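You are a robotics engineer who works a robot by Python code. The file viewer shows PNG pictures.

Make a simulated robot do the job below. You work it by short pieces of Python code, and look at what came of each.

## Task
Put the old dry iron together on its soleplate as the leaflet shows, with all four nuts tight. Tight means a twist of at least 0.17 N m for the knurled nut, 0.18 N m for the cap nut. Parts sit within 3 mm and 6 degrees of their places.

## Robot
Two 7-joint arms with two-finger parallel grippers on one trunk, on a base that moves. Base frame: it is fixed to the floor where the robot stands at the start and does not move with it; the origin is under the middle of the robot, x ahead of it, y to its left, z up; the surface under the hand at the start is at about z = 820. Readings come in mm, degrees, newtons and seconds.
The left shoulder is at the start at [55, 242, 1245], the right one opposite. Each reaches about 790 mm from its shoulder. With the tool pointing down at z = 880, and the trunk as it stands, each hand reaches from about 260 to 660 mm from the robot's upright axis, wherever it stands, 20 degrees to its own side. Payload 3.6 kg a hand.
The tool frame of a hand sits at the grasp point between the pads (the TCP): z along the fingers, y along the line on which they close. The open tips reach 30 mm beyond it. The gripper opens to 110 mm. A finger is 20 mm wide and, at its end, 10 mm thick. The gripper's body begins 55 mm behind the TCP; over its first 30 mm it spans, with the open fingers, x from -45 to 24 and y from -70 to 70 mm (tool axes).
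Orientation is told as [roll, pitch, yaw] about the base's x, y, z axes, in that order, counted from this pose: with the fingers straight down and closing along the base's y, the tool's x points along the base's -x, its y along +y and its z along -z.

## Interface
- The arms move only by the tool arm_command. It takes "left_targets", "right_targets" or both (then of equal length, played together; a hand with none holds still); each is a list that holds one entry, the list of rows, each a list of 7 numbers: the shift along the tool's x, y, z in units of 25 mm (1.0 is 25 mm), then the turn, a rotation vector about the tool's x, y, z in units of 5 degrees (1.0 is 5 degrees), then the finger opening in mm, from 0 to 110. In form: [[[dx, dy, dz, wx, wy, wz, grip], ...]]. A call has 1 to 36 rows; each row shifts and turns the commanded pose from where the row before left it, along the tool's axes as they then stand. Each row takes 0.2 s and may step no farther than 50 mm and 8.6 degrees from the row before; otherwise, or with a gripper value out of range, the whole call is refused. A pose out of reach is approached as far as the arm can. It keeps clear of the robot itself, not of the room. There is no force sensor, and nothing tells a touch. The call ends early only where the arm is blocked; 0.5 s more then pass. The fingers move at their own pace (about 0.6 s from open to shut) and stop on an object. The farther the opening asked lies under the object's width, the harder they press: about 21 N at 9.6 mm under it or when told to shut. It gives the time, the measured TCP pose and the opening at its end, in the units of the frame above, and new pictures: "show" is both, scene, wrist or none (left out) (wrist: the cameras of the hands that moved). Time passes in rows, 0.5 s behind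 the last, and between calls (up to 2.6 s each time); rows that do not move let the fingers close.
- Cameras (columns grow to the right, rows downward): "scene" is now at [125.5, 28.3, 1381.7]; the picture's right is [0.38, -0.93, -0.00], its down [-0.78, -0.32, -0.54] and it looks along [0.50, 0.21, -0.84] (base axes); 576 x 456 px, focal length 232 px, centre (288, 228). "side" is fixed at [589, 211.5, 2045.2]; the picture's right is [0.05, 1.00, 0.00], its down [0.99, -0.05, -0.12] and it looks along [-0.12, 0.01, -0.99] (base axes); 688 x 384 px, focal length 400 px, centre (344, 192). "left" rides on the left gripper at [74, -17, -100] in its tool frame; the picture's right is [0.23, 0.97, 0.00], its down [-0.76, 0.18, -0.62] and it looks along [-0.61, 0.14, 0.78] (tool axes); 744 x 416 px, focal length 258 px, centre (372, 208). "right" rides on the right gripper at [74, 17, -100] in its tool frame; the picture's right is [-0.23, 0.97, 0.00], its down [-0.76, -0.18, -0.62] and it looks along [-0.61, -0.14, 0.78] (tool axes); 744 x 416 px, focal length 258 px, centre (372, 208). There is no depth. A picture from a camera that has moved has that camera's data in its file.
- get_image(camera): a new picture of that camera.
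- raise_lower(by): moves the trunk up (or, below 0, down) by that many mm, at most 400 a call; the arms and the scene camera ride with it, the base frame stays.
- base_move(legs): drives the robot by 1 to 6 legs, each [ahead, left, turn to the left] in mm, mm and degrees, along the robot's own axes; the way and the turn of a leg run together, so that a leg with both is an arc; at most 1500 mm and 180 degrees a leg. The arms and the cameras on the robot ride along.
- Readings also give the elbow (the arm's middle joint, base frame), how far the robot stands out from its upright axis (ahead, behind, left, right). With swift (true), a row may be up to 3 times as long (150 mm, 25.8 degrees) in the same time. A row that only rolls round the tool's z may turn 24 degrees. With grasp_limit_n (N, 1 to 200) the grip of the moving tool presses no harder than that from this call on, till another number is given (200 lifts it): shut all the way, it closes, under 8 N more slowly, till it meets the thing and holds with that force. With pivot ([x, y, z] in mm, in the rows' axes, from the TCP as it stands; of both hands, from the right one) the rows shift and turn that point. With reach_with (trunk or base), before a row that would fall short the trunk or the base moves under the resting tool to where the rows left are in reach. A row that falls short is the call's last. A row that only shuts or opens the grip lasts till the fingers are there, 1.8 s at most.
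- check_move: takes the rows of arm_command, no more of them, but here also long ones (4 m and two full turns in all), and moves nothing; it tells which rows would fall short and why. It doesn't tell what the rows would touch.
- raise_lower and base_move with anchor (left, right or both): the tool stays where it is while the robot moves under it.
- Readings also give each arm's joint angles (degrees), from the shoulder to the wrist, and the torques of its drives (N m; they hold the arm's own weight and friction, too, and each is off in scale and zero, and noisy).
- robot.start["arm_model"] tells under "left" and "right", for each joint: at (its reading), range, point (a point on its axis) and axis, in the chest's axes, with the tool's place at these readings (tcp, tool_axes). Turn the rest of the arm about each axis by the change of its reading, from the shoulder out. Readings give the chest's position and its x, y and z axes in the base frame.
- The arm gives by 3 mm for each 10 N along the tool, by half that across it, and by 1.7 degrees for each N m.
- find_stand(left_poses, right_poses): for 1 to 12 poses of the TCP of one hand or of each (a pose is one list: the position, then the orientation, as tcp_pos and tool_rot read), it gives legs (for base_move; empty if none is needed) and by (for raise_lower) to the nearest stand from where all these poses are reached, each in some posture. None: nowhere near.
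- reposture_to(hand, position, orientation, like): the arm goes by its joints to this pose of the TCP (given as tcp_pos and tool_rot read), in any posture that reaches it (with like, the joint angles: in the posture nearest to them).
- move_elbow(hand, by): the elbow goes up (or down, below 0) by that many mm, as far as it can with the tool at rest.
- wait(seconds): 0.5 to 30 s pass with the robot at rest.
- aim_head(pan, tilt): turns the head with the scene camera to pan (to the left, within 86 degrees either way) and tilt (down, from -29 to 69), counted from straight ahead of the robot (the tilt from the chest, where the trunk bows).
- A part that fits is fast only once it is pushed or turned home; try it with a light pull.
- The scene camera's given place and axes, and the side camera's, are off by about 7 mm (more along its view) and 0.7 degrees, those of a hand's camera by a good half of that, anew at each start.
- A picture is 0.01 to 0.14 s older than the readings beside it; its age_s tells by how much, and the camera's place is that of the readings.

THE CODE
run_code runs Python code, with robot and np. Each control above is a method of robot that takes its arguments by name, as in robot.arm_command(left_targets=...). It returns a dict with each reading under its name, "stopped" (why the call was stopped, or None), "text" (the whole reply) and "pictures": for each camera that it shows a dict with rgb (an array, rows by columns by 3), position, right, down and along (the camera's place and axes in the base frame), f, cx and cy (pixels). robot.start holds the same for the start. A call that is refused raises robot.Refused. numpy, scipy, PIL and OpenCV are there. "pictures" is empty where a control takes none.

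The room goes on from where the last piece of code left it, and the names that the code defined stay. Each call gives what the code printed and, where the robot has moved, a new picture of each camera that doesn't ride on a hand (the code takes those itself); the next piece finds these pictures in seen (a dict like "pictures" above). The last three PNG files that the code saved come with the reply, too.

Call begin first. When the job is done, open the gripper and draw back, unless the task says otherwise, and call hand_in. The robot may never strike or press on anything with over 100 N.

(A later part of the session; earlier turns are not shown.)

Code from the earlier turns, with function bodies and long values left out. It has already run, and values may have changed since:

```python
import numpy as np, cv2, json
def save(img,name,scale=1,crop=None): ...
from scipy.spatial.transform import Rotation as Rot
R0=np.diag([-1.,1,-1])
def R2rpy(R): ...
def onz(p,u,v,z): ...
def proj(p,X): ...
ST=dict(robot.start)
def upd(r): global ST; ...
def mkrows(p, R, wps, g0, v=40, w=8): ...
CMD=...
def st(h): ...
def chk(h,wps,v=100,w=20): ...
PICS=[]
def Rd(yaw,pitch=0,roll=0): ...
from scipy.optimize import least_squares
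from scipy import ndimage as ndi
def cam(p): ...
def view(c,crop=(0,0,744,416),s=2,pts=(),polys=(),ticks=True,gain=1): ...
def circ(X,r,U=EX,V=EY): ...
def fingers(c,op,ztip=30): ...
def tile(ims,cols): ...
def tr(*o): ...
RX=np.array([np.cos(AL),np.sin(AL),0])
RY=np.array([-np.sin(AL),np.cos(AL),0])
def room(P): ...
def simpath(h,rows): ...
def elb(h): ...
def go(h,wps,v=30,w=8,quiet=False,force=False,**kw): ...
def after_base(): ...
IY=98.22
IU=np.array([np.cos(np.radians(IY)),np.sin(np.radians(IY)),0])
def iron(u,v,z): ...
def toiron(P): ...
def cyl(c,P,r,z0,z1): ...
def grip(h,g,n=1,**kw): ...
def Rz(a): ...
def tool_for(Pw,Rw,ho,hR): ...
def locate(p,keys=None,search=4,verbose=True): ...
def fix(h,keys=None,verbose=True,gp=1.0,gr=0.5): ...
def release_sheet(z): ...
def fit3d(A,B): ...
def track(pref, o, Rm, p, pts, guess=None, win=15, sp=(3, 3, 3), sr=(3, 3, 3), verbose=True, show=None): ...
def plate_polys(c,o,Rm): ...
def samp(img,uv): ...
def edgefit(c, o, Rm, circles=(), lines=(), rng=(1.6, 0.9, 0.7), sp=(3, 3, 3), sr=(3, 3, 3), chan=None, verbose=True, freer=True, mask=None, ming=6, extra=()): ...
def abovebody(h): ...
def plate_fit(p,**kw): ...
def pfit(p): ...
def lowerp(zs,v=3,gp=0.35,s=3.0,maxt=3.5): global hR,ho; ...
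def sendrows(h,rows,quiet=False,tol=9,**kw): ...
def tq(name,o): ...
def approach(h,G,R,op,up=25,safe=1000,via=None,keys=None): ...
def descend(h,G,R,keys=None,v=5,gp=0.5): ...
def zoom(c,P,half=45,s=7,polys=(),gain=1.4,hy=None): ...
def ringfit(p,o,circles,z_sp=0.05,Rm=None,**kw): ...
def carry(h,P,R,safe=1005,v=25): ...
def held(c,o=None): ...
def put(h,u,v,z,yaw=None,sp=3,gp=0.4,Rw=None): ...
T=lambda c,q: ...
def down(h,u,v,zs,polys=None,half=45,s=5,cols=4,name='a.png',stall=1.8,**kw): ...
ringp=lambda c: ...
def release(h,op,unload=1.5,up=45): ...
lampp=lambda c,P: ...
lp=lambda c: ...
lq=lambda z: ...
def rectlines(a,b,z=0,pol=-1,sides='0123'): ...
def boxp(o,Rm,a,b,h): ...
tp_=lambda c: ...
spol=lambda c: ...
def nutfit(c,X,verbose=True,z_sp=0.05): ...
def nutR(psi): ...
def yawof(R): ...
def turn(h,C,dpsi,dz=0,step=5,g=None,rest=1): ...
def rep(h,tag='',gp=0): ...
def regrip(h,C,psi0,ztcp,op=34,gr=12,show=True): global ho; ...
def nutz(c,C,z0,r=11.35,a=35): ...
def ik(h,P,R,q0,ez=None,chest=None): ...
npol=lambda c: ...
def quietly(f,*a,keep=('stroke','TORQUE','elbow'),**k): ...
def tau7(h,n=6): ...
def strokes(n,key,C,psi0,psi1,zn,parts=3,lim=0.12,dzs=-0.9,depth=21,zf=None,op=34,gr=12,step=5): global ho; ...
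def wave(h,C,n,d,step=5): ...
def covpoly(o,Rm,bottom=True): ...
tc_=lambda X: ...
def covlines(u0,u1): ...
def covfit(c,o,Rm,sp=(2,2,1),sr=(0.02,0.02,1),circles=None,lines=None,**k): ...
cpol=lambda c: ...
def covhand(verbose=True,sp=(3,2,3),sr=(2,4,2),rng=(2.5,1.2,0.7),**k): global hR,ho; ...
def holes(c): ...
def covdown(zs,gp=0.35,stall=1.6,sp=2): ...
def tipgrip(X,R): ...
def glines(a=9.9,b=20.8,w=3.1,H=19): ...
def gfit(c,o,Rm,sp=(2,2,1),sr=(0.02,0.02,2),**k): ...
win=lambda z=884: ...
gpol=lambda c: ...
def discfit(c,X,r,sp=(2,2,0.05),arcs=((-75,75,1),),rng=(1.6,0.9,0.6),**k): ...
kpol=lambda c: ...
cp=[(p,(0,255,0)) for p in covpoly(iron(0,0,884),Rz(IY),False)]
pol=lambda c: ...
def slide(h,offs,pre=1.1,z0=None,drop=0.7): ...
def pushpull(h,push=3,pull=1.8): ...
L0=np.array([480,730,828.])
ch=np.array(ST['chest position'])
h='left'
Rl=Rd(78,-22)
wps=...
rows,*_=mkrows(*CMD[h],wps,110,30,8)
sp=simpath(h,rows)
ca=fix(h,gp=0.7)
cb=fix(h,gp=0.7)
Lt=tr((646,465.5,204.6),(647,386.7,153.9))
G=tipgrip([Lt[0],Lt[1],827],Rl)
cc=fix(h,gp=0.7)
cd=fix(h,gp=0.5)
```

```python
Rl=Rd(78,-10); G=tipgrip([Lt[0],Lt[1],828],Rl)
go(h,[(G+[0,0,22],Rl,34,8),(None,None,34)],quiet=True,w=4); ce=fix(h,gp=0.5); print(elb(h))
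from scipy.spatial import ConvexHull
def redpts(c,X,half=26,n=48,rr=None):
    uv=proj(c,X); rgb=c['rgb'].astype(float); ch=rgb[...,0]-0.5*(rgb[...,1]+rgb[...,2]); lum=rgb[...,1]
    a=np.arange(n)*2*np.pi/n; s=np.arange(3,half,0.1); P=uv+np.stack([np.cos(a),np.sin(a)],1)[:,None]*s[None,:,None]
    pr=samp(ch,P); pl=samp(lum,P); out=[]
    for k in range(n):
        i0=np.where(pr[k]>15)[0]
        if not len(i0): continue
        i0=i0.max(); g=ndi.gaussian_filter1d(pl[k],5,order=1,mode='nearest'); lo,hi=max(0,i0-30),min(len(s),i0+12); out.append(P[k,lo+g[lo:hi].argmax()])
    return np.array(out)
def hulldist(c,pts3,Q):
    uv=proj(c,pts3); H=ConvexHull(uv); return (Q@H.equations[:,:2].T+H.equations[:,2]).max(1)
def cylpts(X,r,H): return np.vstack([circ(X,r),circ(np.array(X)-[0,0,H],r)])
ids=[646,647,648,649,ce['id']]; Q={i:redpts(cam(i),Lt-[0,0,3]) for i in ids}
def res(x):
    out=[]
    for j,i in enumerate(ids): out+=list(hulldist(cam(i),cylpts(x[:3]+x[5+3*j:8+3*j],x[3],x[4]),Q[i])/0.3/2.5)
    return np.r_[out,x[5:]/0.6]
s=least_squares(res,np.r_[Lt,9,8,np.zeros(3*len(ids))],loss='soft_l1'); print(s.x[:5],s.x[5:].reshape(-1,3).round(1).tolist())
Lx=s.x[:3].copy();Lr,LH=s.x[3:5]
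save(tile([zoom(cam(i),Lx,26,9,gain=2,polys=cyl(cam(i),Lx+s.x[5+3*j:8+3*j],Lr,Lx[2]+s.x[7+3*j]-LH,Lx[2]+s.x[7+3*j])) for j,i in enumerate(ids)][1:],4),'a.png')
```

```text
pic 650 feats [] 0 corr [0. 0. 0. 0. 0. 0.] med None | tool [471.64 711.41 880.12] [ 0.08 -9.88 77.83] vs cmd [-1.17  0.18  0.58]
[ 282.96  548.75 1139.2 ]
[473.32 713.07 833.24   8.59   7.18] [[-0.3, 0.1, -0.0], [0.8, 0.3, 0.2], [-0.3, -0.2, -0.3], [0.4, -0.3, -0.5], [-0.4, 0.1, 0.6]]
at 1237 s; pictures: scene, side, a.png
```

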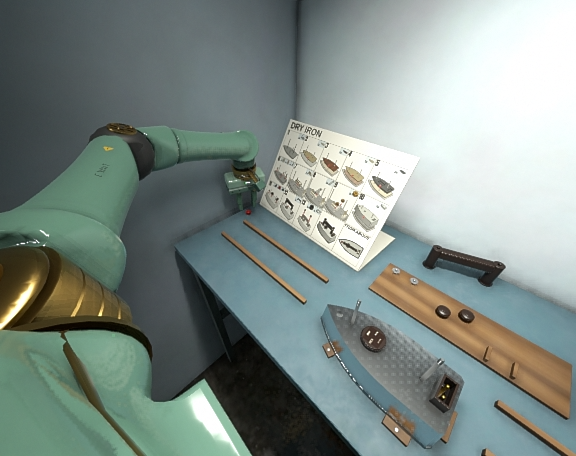

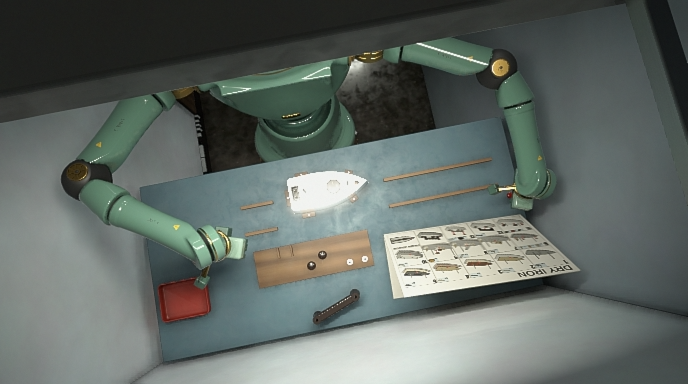

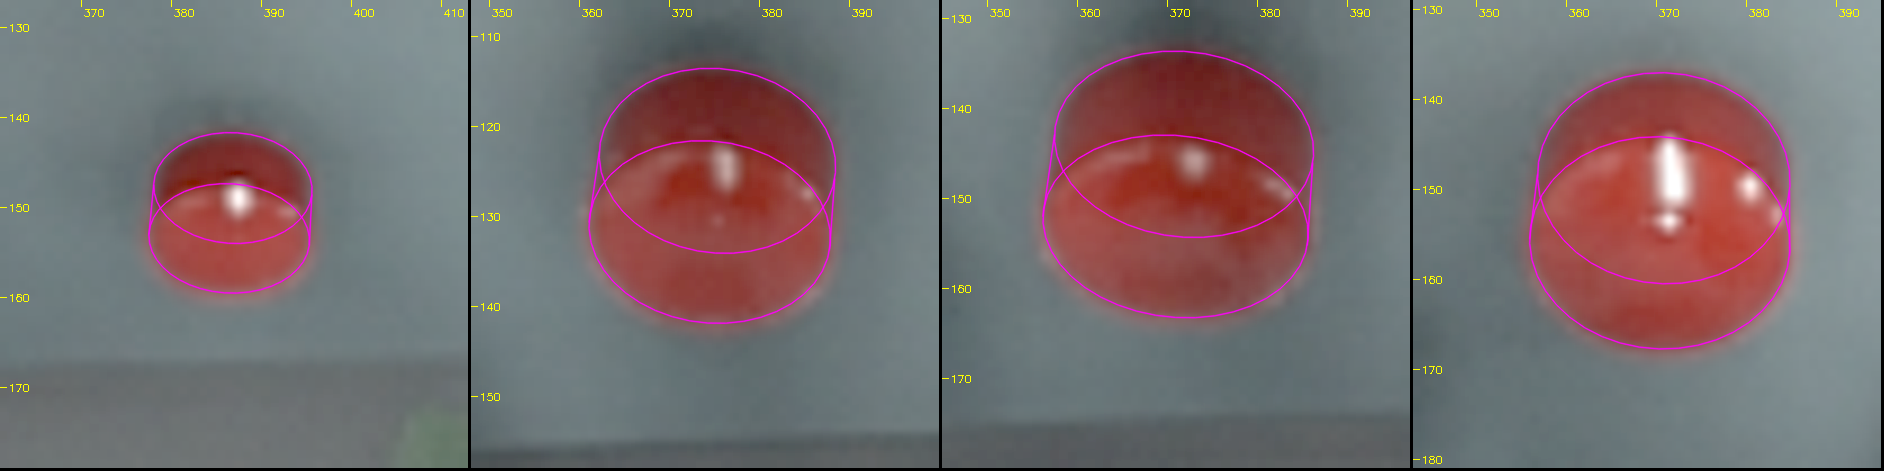

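```python
def lensfit(c,X,sp=(2,2,0.05),keep=None):
    Qp=redpts(c,X-[0,0,3.5],half=28)
    if keep is not None: Qp=Qp[keep(Qp)]
    s=least_squares(lambda x:np.r_[hulldist(c,cylpts(X+x,Lr,LH),Qp)/0.3,x/np.array(sp)],np.zeros(3),loss='soft_l1'); print('   lens',X+s.x,len(Qp),np.median(np.abs(s.fun[:-3])).round(2)); return X+s.x
fl=Rz(78)[:,0]; G=tipgrip(Lx*[1,1,0]+[0,0,828.4]+1.2*fl,Rl)
go(h,[(G+[0,0,10],Rl,32,5),(None,None,32)],quiet=True); c=fix(h,gp=0.5,gr=0.4); o=lensfit(c,Lx); CMD[h][0]=CMD[h][0]-0.5*(o-Lx)*[1,1,0]
go(h,[(G,Rl,32,3),(None,None,32)],quiet=True); c=fix(h,gp=0,gr=0); o=lensfit(c,Lx)
ho=c['R'].T@(o-c['t']); hR=c['R'].T@Rz(78); print(ho)
lpol=lambda c:[circ(T(c,(0,0,0)),Lr),circ(T(c,(0,0,-LH)),Lr),(circ(T(c,(0,0,-12.2)),6),(255,255,0))]
i1=zoom(c,o,45,6,polys=lpol(c)+fingers(c,32),gain=2)
grip(h,7,2); c2=fix(h,gp=0,gr=0)
t,R=CMD[h]
go(h,[(t+[0,0,8],None,None,4),(t+[0,0,35]-10*fl,None,None,10),(None,None,None)],quiet=True); c3=fix(h,gp=0.5)
ho[1]=0
save(tile([i1,zoom(c2,o,45,6,polys=lpol(c2),gain=2),zoom(c3,T(c3,(0,0,0)),45,6,polys=lpol(c3),gain=2)],3),'a.png')
```

```text
pic 651 feats [] 0 corr [0. 0. 0. 0. 0. 0.] med None | tool [472.48 709.48 868.06] [  0.07 -10.26  77.82] vs cmd [-0.01  0.33  0.12]
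   lens [472.99 713.08 833.25] 48 0.46
  pic 652 feats [] 0 corr [0. 0. 0. 0. 0. 0.] med None | tool [472.89 709.53 857.01] [ -0.  -10.2  77.8] vs cmd [ 0.41  0.38 -0.94]
   lens [473.03 713.54 833.22] 48 0.67
[ 0.33  0.71 24.11]
   grip 7 -> 16.9
  pic 653 feats [] 0 corr [0. 0. 0. 0. 0. 0.] med None | tool [472.74 709.11 856.77] [-0.18 -9.8  77.85] vs cmd [ 0.26 -0.04 -1.17]
  pic 654 feats [] 0 corr [0. 0. 0. 0. 0. 0.] med None | tool [471.38 700.94 892.55] [-0.19 -9.78 77.93] vs cmd [ 0.98  1.57 -0.4 ]
at 1241 s; pictures: scene, side, a.png
```

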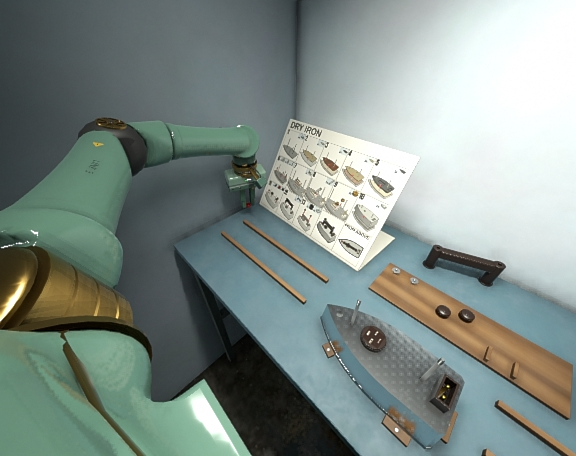

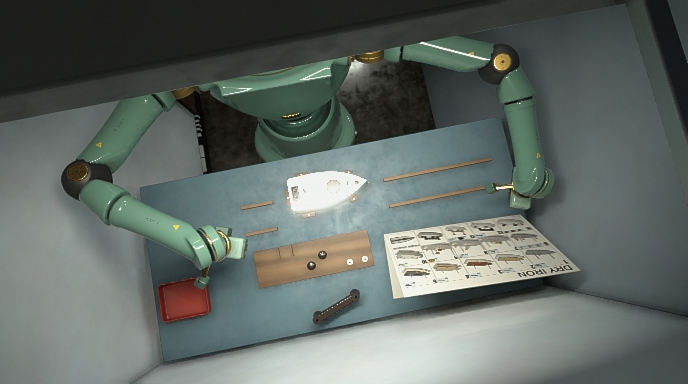

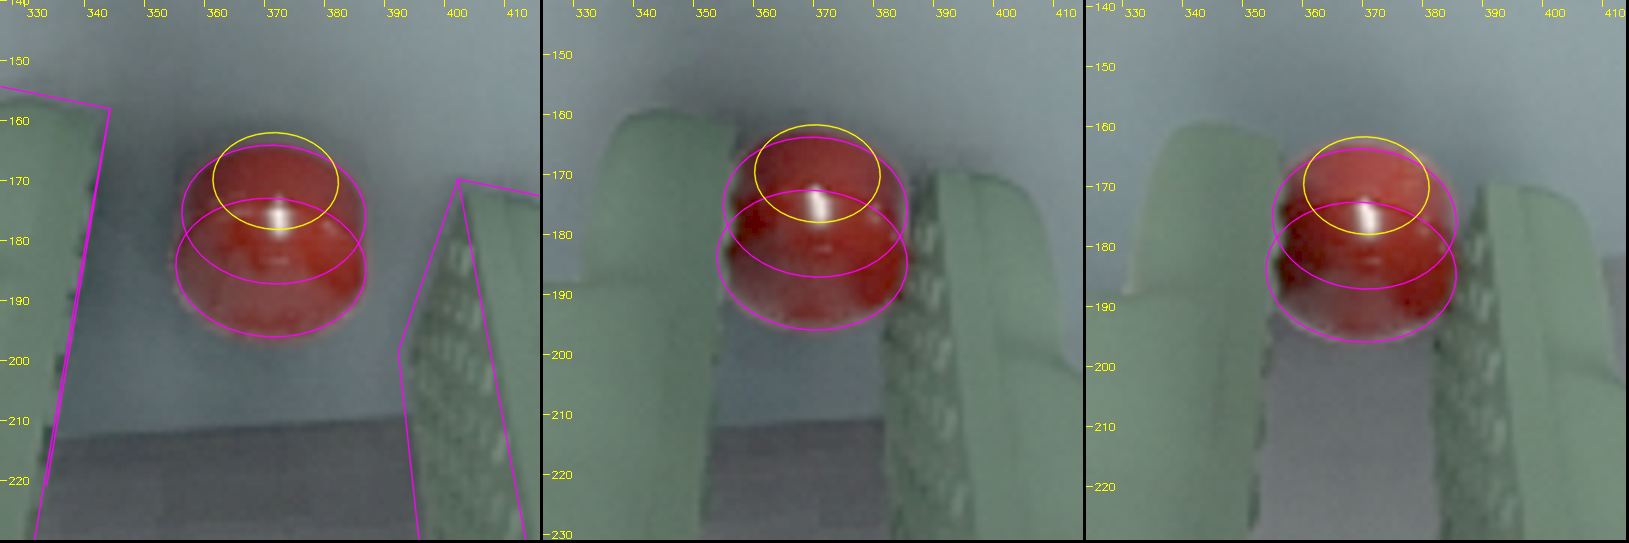

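```python
keep=lambda Qp: np.abs(Qp[:,0]-370)<11
c3=cam(654); o=lensfit(c3,T(c3,(0,0,0)),keep=keep); ho=c3['R'].T@(o-c3['t']); print(ho); ho[1]=0
hR=R0@Rot.from_euler('xyz',[0,9.9,0],degrees=True).as_matrix()
go(h,[(np.array([470,600,960.]),Rd(60,-10),None),(np.array([450,450,1000.]),Rd(0,-10),None),(None,None,None)],quiet=True); print(elb(h))
P1,R1=tool_for(iron(111,0,930),Rz(IY-180),ho,hR); print(P1,R2rpy(R1))
wps=[(P1+[0,30,45],R1,None),(P1,R1,None),(P1-[0,0,40],R1,None)]
chk(h,wps,v=40,w=8)
rows,*_=mkrows(*CMD[h],wps,7,30,8); sp=simpath(h,rows)
for s in sp[::4]+[sp[-1]]: print(s[0].round(),s[1].round())
```

```text
lens [472.42 704.03 868.72] 23 0.65
[ 0.85 -0.29 24.03]
[ 246.09  560.03 1178.8 ]
[416.51 251.47 953.82] [  0.    -9.9  -81.78]
every row is in reach
[ 125.   72. -109.  119.  124.  -99.   60.] [ 248.  560. 1180.]
[ 123.   68. -105.  124.  126.  -96.   39.] [ 269.  550. 1184.]
[ 119.   61. -101.  126.  130.  -94.   18.] [ 304.  528. 1188.]
[ 111.   51. -101.  128.  121.  -88.   12.] [ 351.  493. 1171.]
[ 105.   50. -103.  127.  113.  -85.   11.] [ 354.  492. 1148.]
at 1244 s; pictures: scene, side
```

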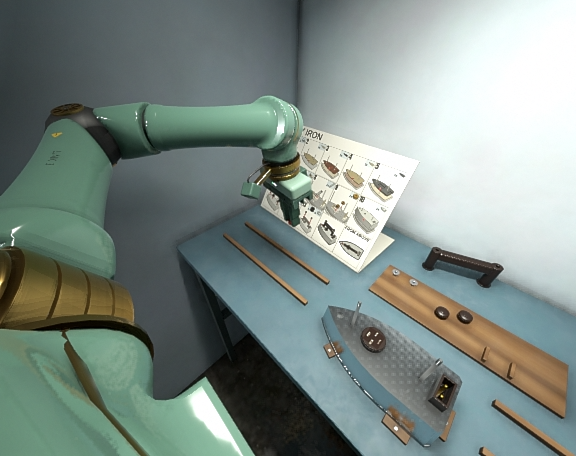

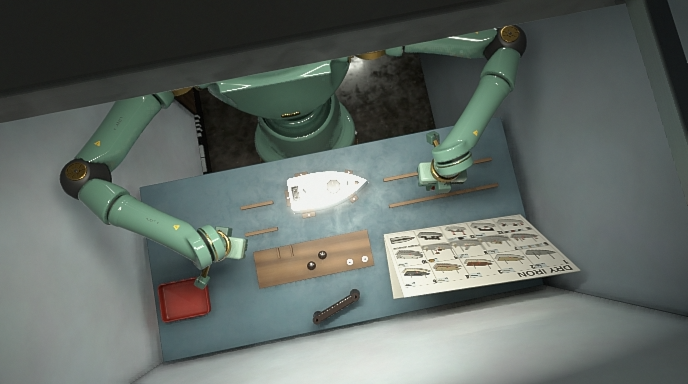

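```python
go(h,wps[:1]+[(P1+[0,0,15],R1,None,12),(None,None,None)],quiet=True); c=fix(h,gp=1,gr=0.7); st(h)
c=put(h,111,0,915,yaw=IY-180,sp=8,gp=0.6); locate(PICS[-1])
o2,R2_=edgefit(c,iron(0,0,884),Rz(IY),circles=[((111,0,0),6.4,0)],lines=covlines(100,142),sp=(2,2,0.1),sr=(0.01,0.01,0.3),ming=3,rng=(1.5,0.9,0.7)); print(toiron(o2+R2_@[111,0,0]))
save(view(c,(270,50,470,230),7,polys=lpol(c)+cp,gain=1.6),'a.png'); save(c['rgb'],'b.png',2)
```

```text
pic 655 feats ['S0', 'S2', 'S3'] 0 corr [-0.19  0.11  0.93 -0.02  0.   -0.03] med 0.13 | tool [417.23 251.23 967.46] [  0.05  -9.92 -81.65] vs cmd [ 0.72 -0.24 -1.36]
left t1247.6 pos [416.3 251.3 967. ] rot [  0.1 -10.  -81.6] open 16.9 | err [-0.93  0.07 -0.46] [-0.08 -0.08  0.1 ] | q [111  51 -99 127 124 -90  12] 
  put 915 656 part at [111.32   0.79 914.87] e [-0.89  0.19 -0.13] open 16.9 tau [13.04  5.19  0.08]
  pic 656 feats ['S2', 'S3'] 0 corr [-0.12 -0.47 -0.3  -0.   -0.01 -0.01] med 0.11 | tool [415.62 251.66 938.69] [  0.14  -9.9  -81.64] vs cmd [-0.89  0.19 -0.13]
   edgefit o [433.25 137.84 883.99] rpy [ 0.    0.   98.03] dr [-0.] n 57 / 58 med 0.084
[110.43  -0.7  883.99]
at 1249 s; pictures: scene, side, a.png, b.png
```

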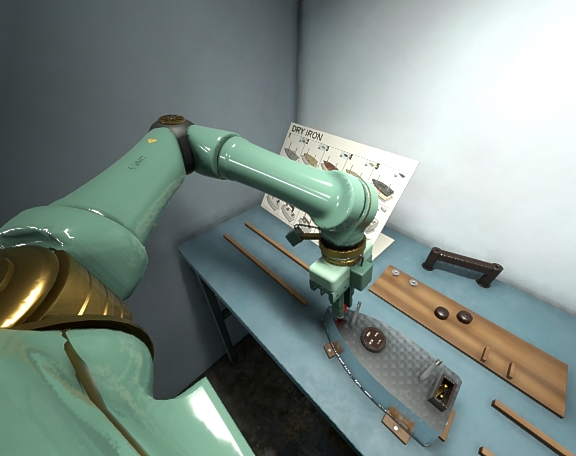

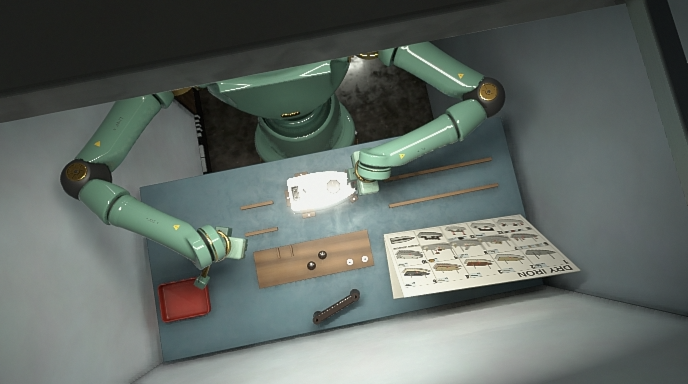

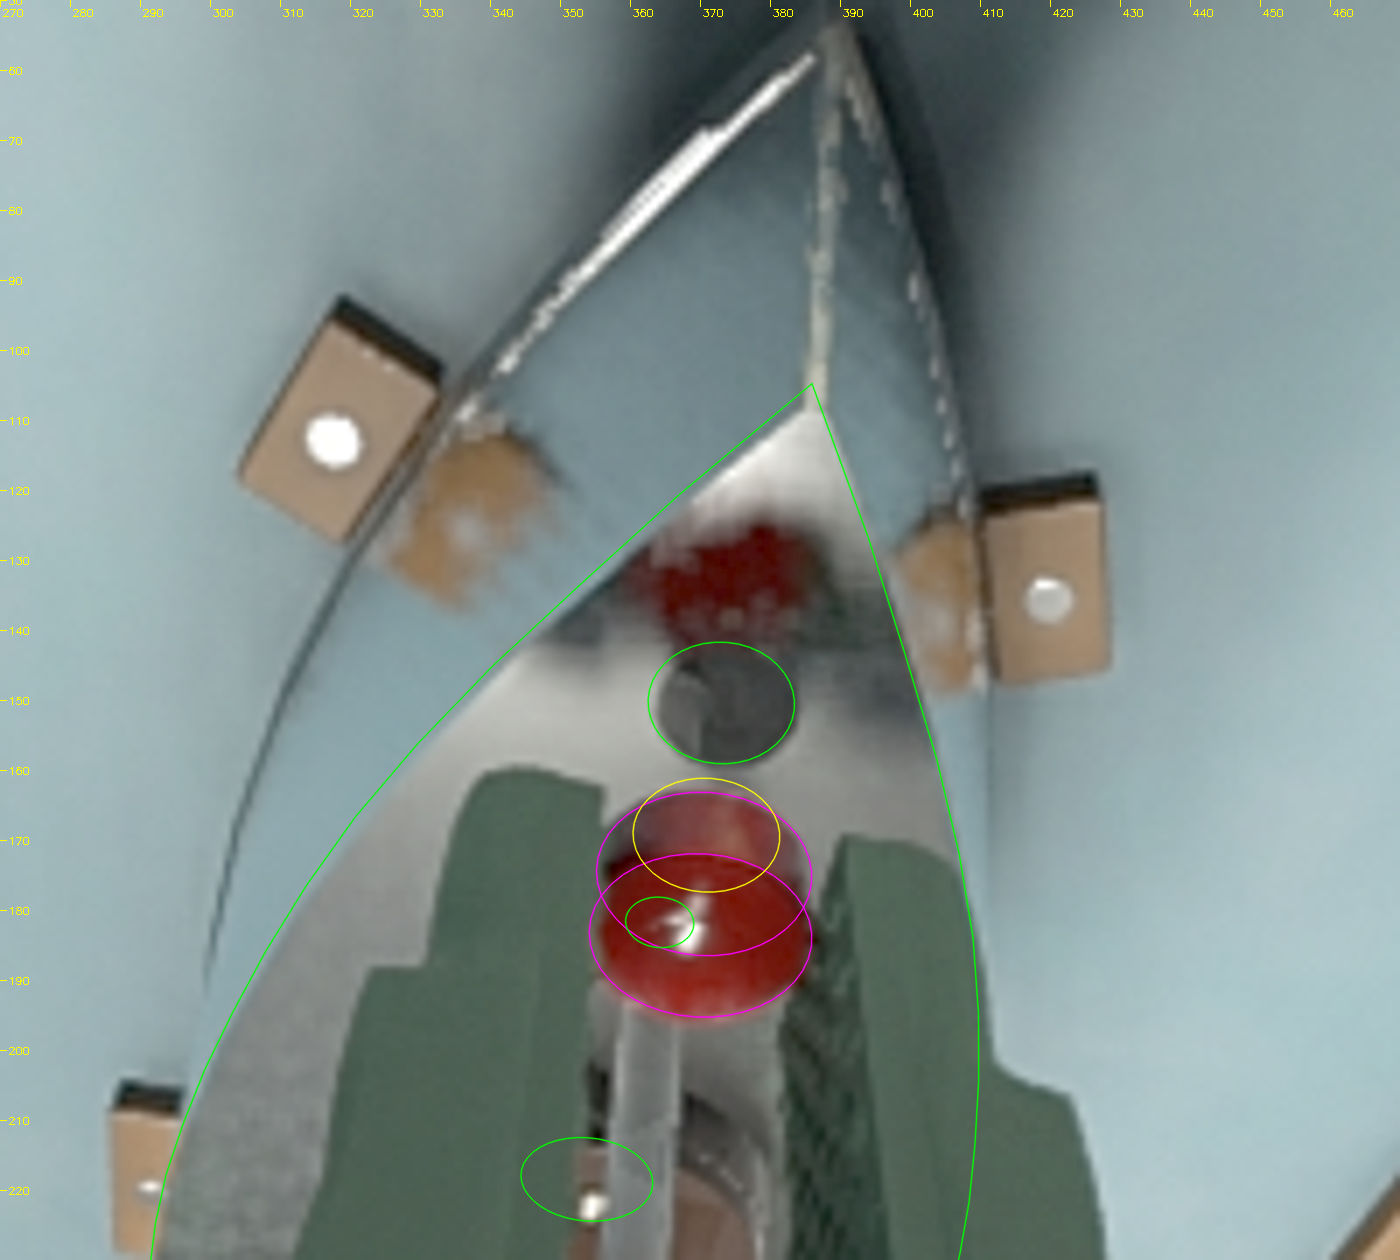

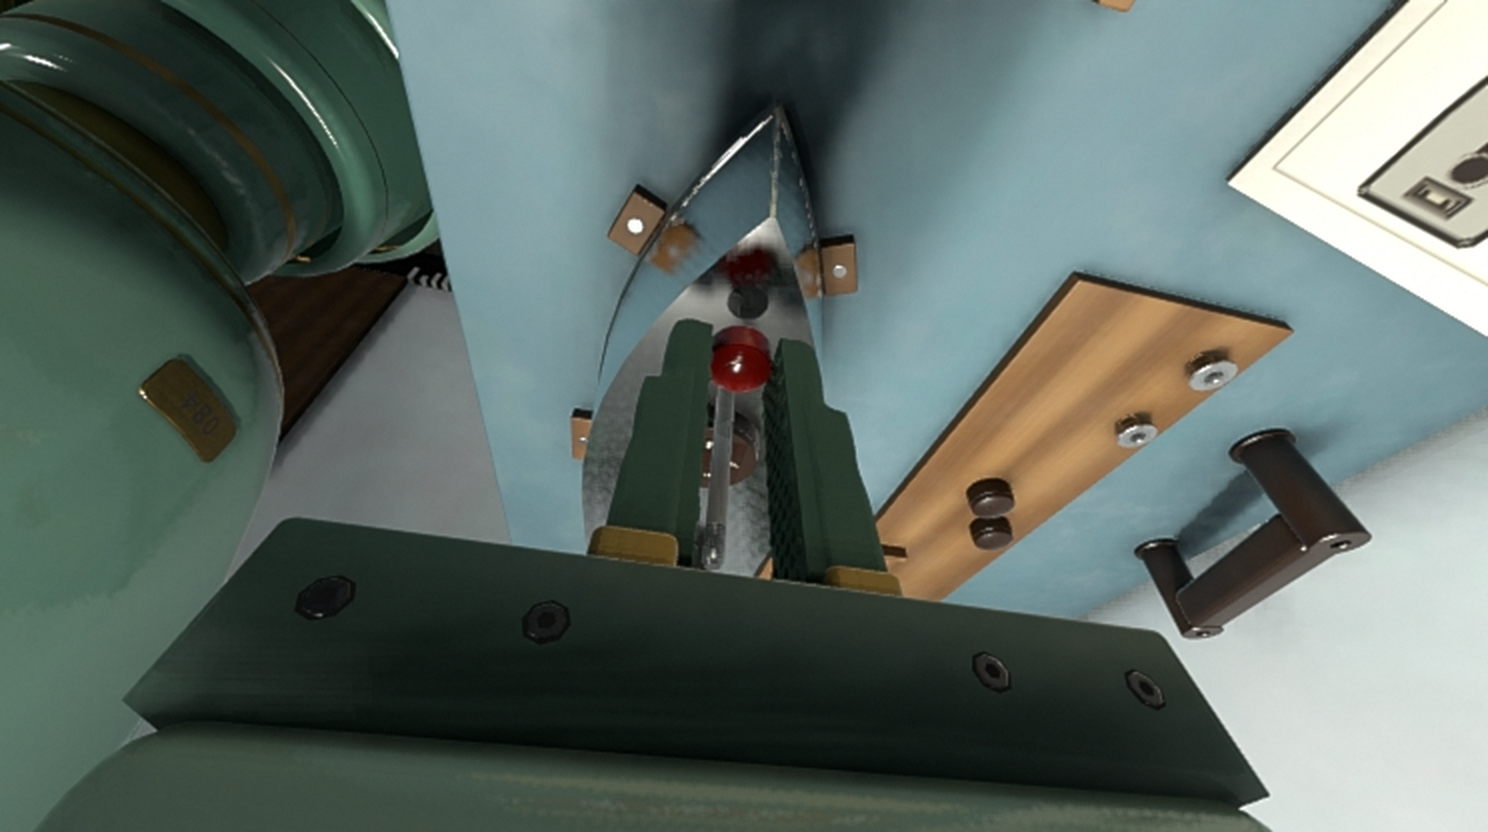

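```python
ho=np.array([0.75,0.0,24.05])
hp=[(circ(iron(110.4,-0.7,884),6.4),(0,255,0))]
pol=lambda c: lpol(c)+hp
c=down(h,110.4,-0.7,[905,900,897.6,896,894.5,893,891.6,890.3],pol,half=40,s=5.8,cols=4,gp=0.3,yaw=IY-180,stall=1.3)
```

```text
put 905 657 part at [111.4   -0.95 904.5 ] e [ 0.05  1.04 -0.51] open 16.9 tau [12.4   5.38  0.13]
  put 900 658 part at [110.22  -0.71 899.8 ] e [-0.04 -0.18 -0.21] open 16.9 tau [12.51  5.51  0.13]
  put 897.6 659 part at [109.77  -0.65 897.1 ] e [ 0.1  -0.7  -0.49] open 16.9 tau [12.75  5.69  0.42]
  put 896 660 part at [110.85  -0.22 896.14] e [-0.46  0.3   0.15] open 16.9 tau [12.58  5.13  0.07]
  put 894.5 661 part at [110.94  -0.65 894.52] e [-0.08  0.44  0.03] open 16.9 tau [12.73  5.31  0.29]
  put 893 662 part at [110.84  -0.84 893.22] e [0.17 0.4  0.23] open 16.9 tau [12.89  5.31  0.36]
  put 891.6 663 part at [110.69  -0.93 893.11] e [0.21 0.23 1.52] open 16.9 tau [11.34  4.55  0.36]
  STALL
at 1254 s; pictures: scene, side, a.png
```

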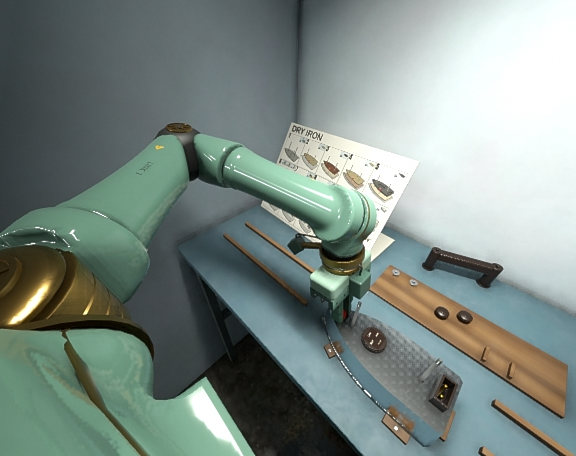

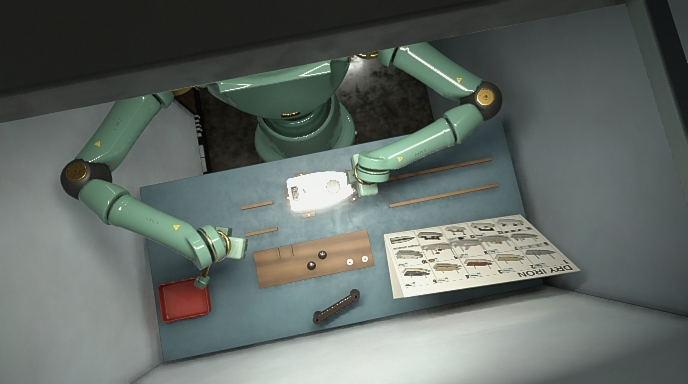

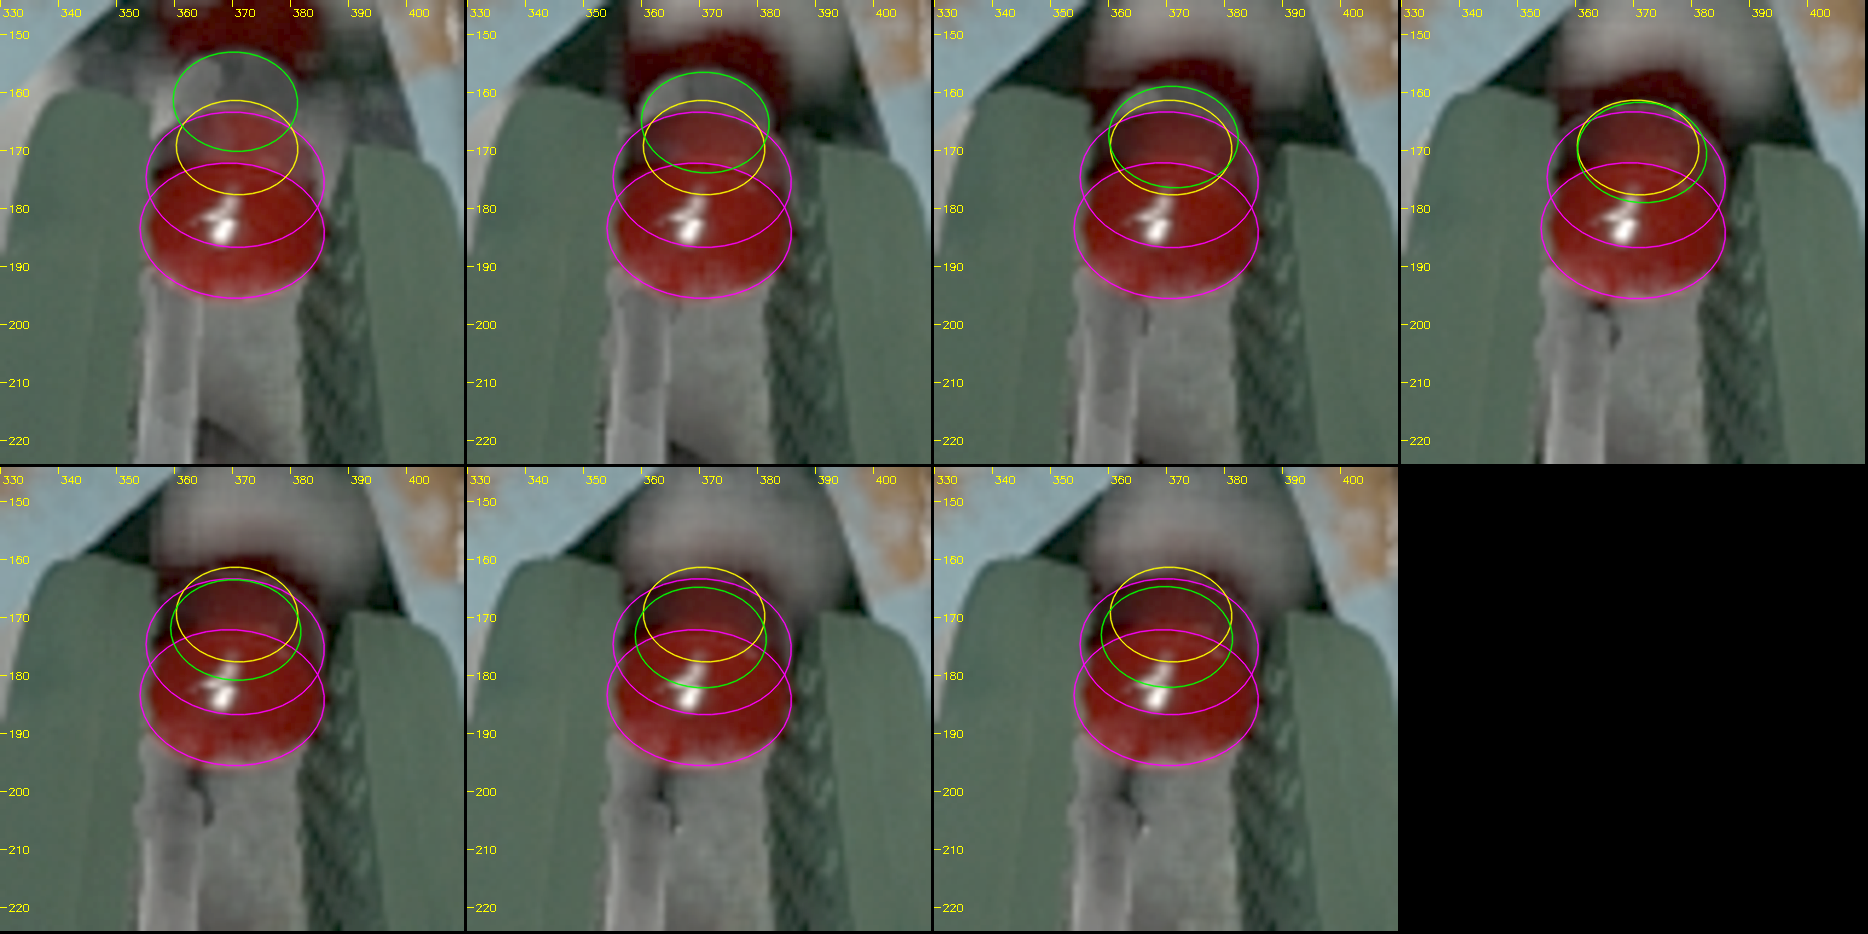

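```python
c=pushpull(h,push=3,pull=1.5)
c=release(h,30,unload=0.2,up=40)
i1=zoom(c,iron(110.5,-0.7,888),40,8,polys=[circ(iron(110.5,-0.7,884),8.7),circ(iron(110.5,-0.7,892.5),8.7)],gain=1.7)
t,R=CMD[h]
go(h,[(t+[0,0,30]+20*IU,None,30,12),(iron(230,0,960),Rd(IY-180,-20),60),(None,None,60)],quiet=True); c=fix(h,gp=0.7)
i2=zoom(c,iron(110.5,-0.7,888),40,8,polys=[circ(iron(110.5,-0.7,884),8.7),circ(iron(110.5,-0.7,892.5),8.7)],gain=1.7)
save(tile([i1,i2],2),'a.png'); save(c['rgb'],'b.png',2)
```

```text
push part at [110.61  -0.89 892.96] e [0.1  0.06 2.82] [10.29  3.    0.5 ] 16.9
  pull part at [110.52  -0.77 893.85] e [ 0.05 -0.07 -0.78] [13.63  6.27  0.44] 16.9
  push part at [110.53  -1.15 893.18] e [0.37 0.03 3.05] [10.01  3.32  0.36] 16.9
  rest part at [110.65  -0.72 893.17] e [-0.02  0.14  0.33] [12.29  4.83  0.91] 16.9
   grip 30 -> 29.8
  pic 670 feats ['S2'] 0 corr [ 0.21 -0.54  0.92 -0.01 -0.    0.  ] med 0.03 | tool [400.87 362.55 959.23] [  0.02 -20.   -81.78] vs cmd [ 0.9  -3.43 -0.77]
at 1262 s; pictures: scene, side, a.png, b.png
```

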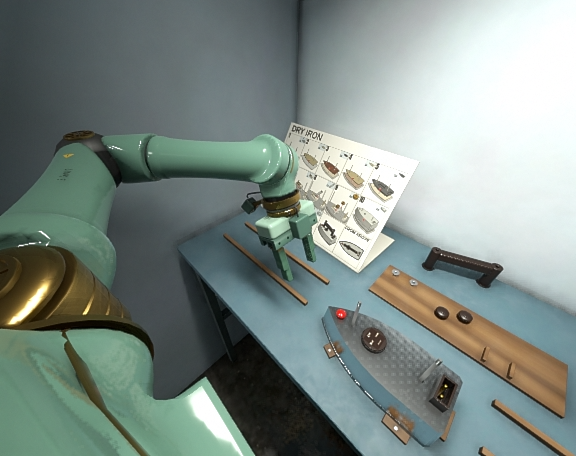

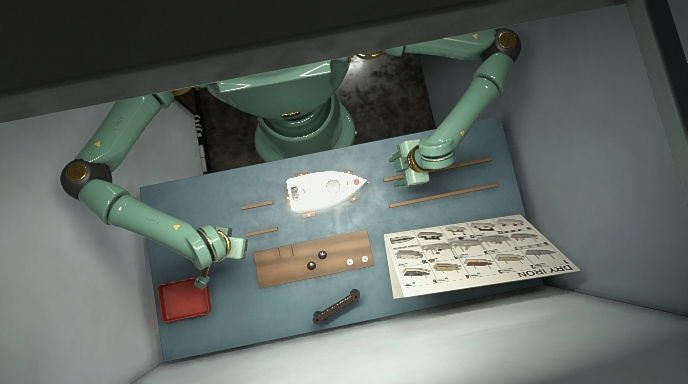

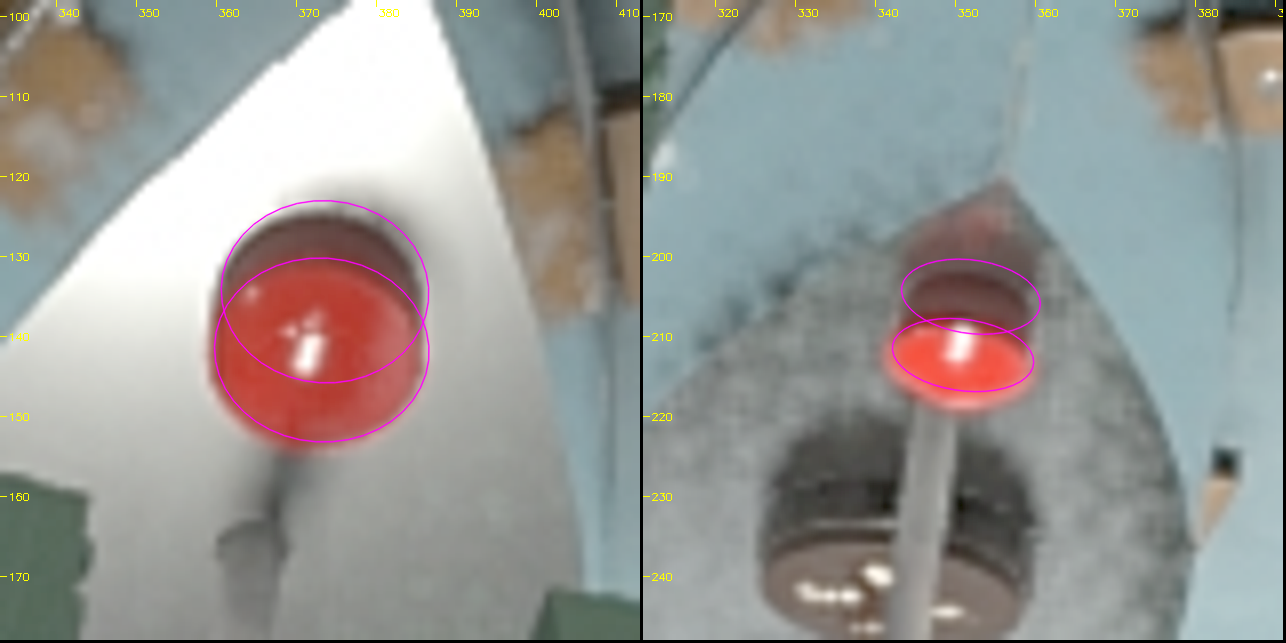

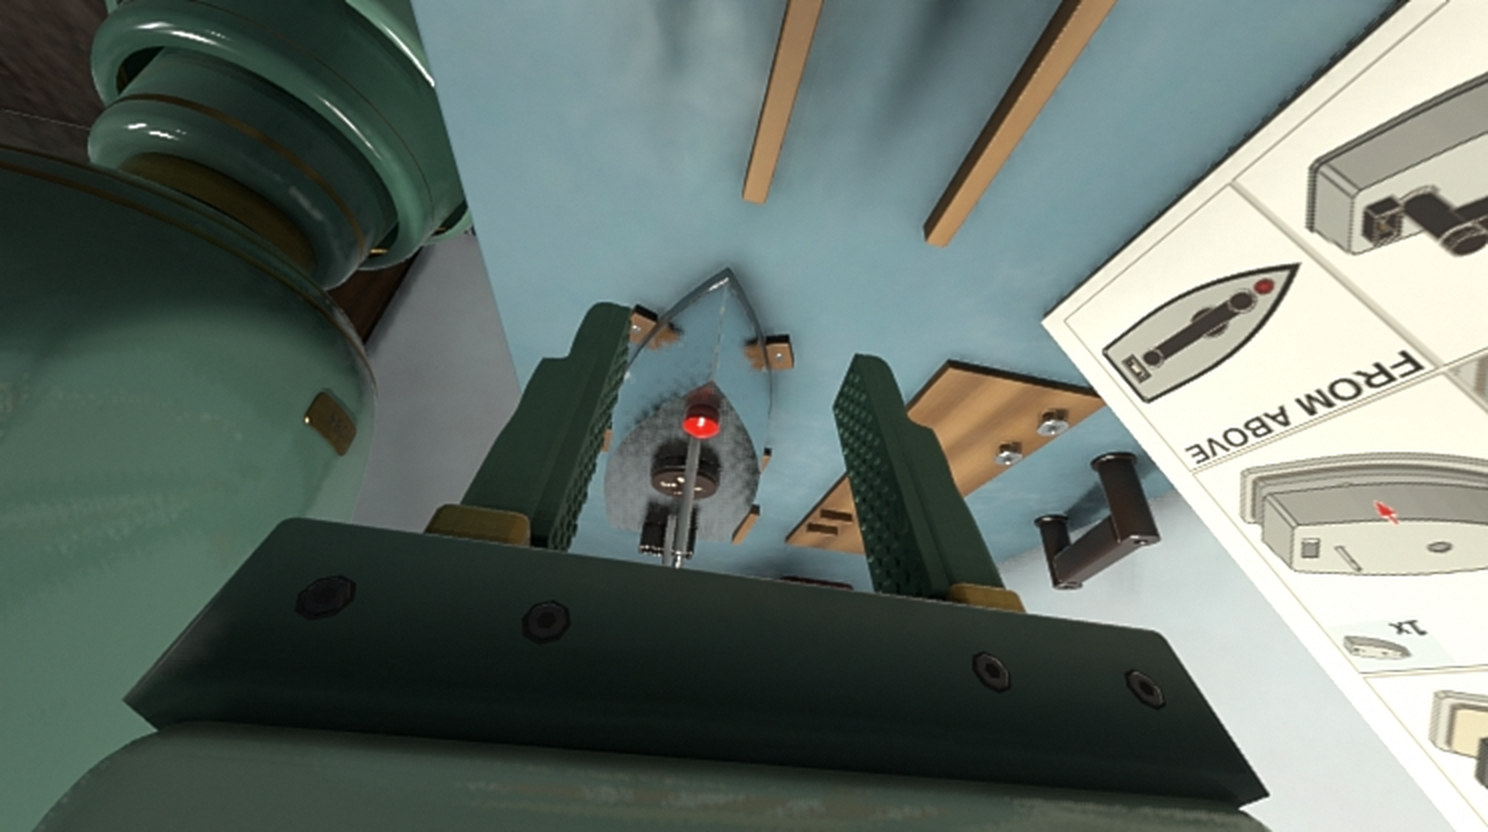

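```python
go(h,[(iron(175,0,935),Rd(IY-180,-35),90),(iron(168,0,912),Rd(IY-180,-45),90,10),(None,None,90)],quiet=True); c=fix(h,gp=0.7); print(elb(h),toiron(c['position']))
o2,R2_=edgefit(c,iron(-0.4,-0.4,884),Rz(IY),lines=covlines(60,142),sp=(1,1,1),sr=(0.01,0.01,0.3),ming=3,rng=(3,1.5,1)); print(toiron(o2))
pl=[circ(iron(110.5,-0.7,z),8.7) for z in(884,892.5)]
save(tile([zoom(c,iron(110.5,-0.7,885),45,10,gain=1.6),zoom(c,iron(110.5,-0.7,885),45,10,polys=pl+cp,gain=1.6)],2),'a.png'); save(c['rgb'],'b.png',2)
```

```text
pic 671 feats [] 0 corr [-0.17 -0.07  0.16 -0.    0.   -0.  ] med None | tool [409.7  305.17 911.29] [ -0.36 -45.15 -81.55] vs cmd [ 0.87  0.55 -0.71]
[ 238.18  564.   1111.6 ] [288.25  15.7  922.95]
   edgefit o [433.75 137.19 884.53] rpy [ 0.    0.   98.33] dr [] n 66 / 66 med 0.207
[ -1.28  -0.72 884.53]
at 1264 s; pictures: scene, side, a.png, b.png
```

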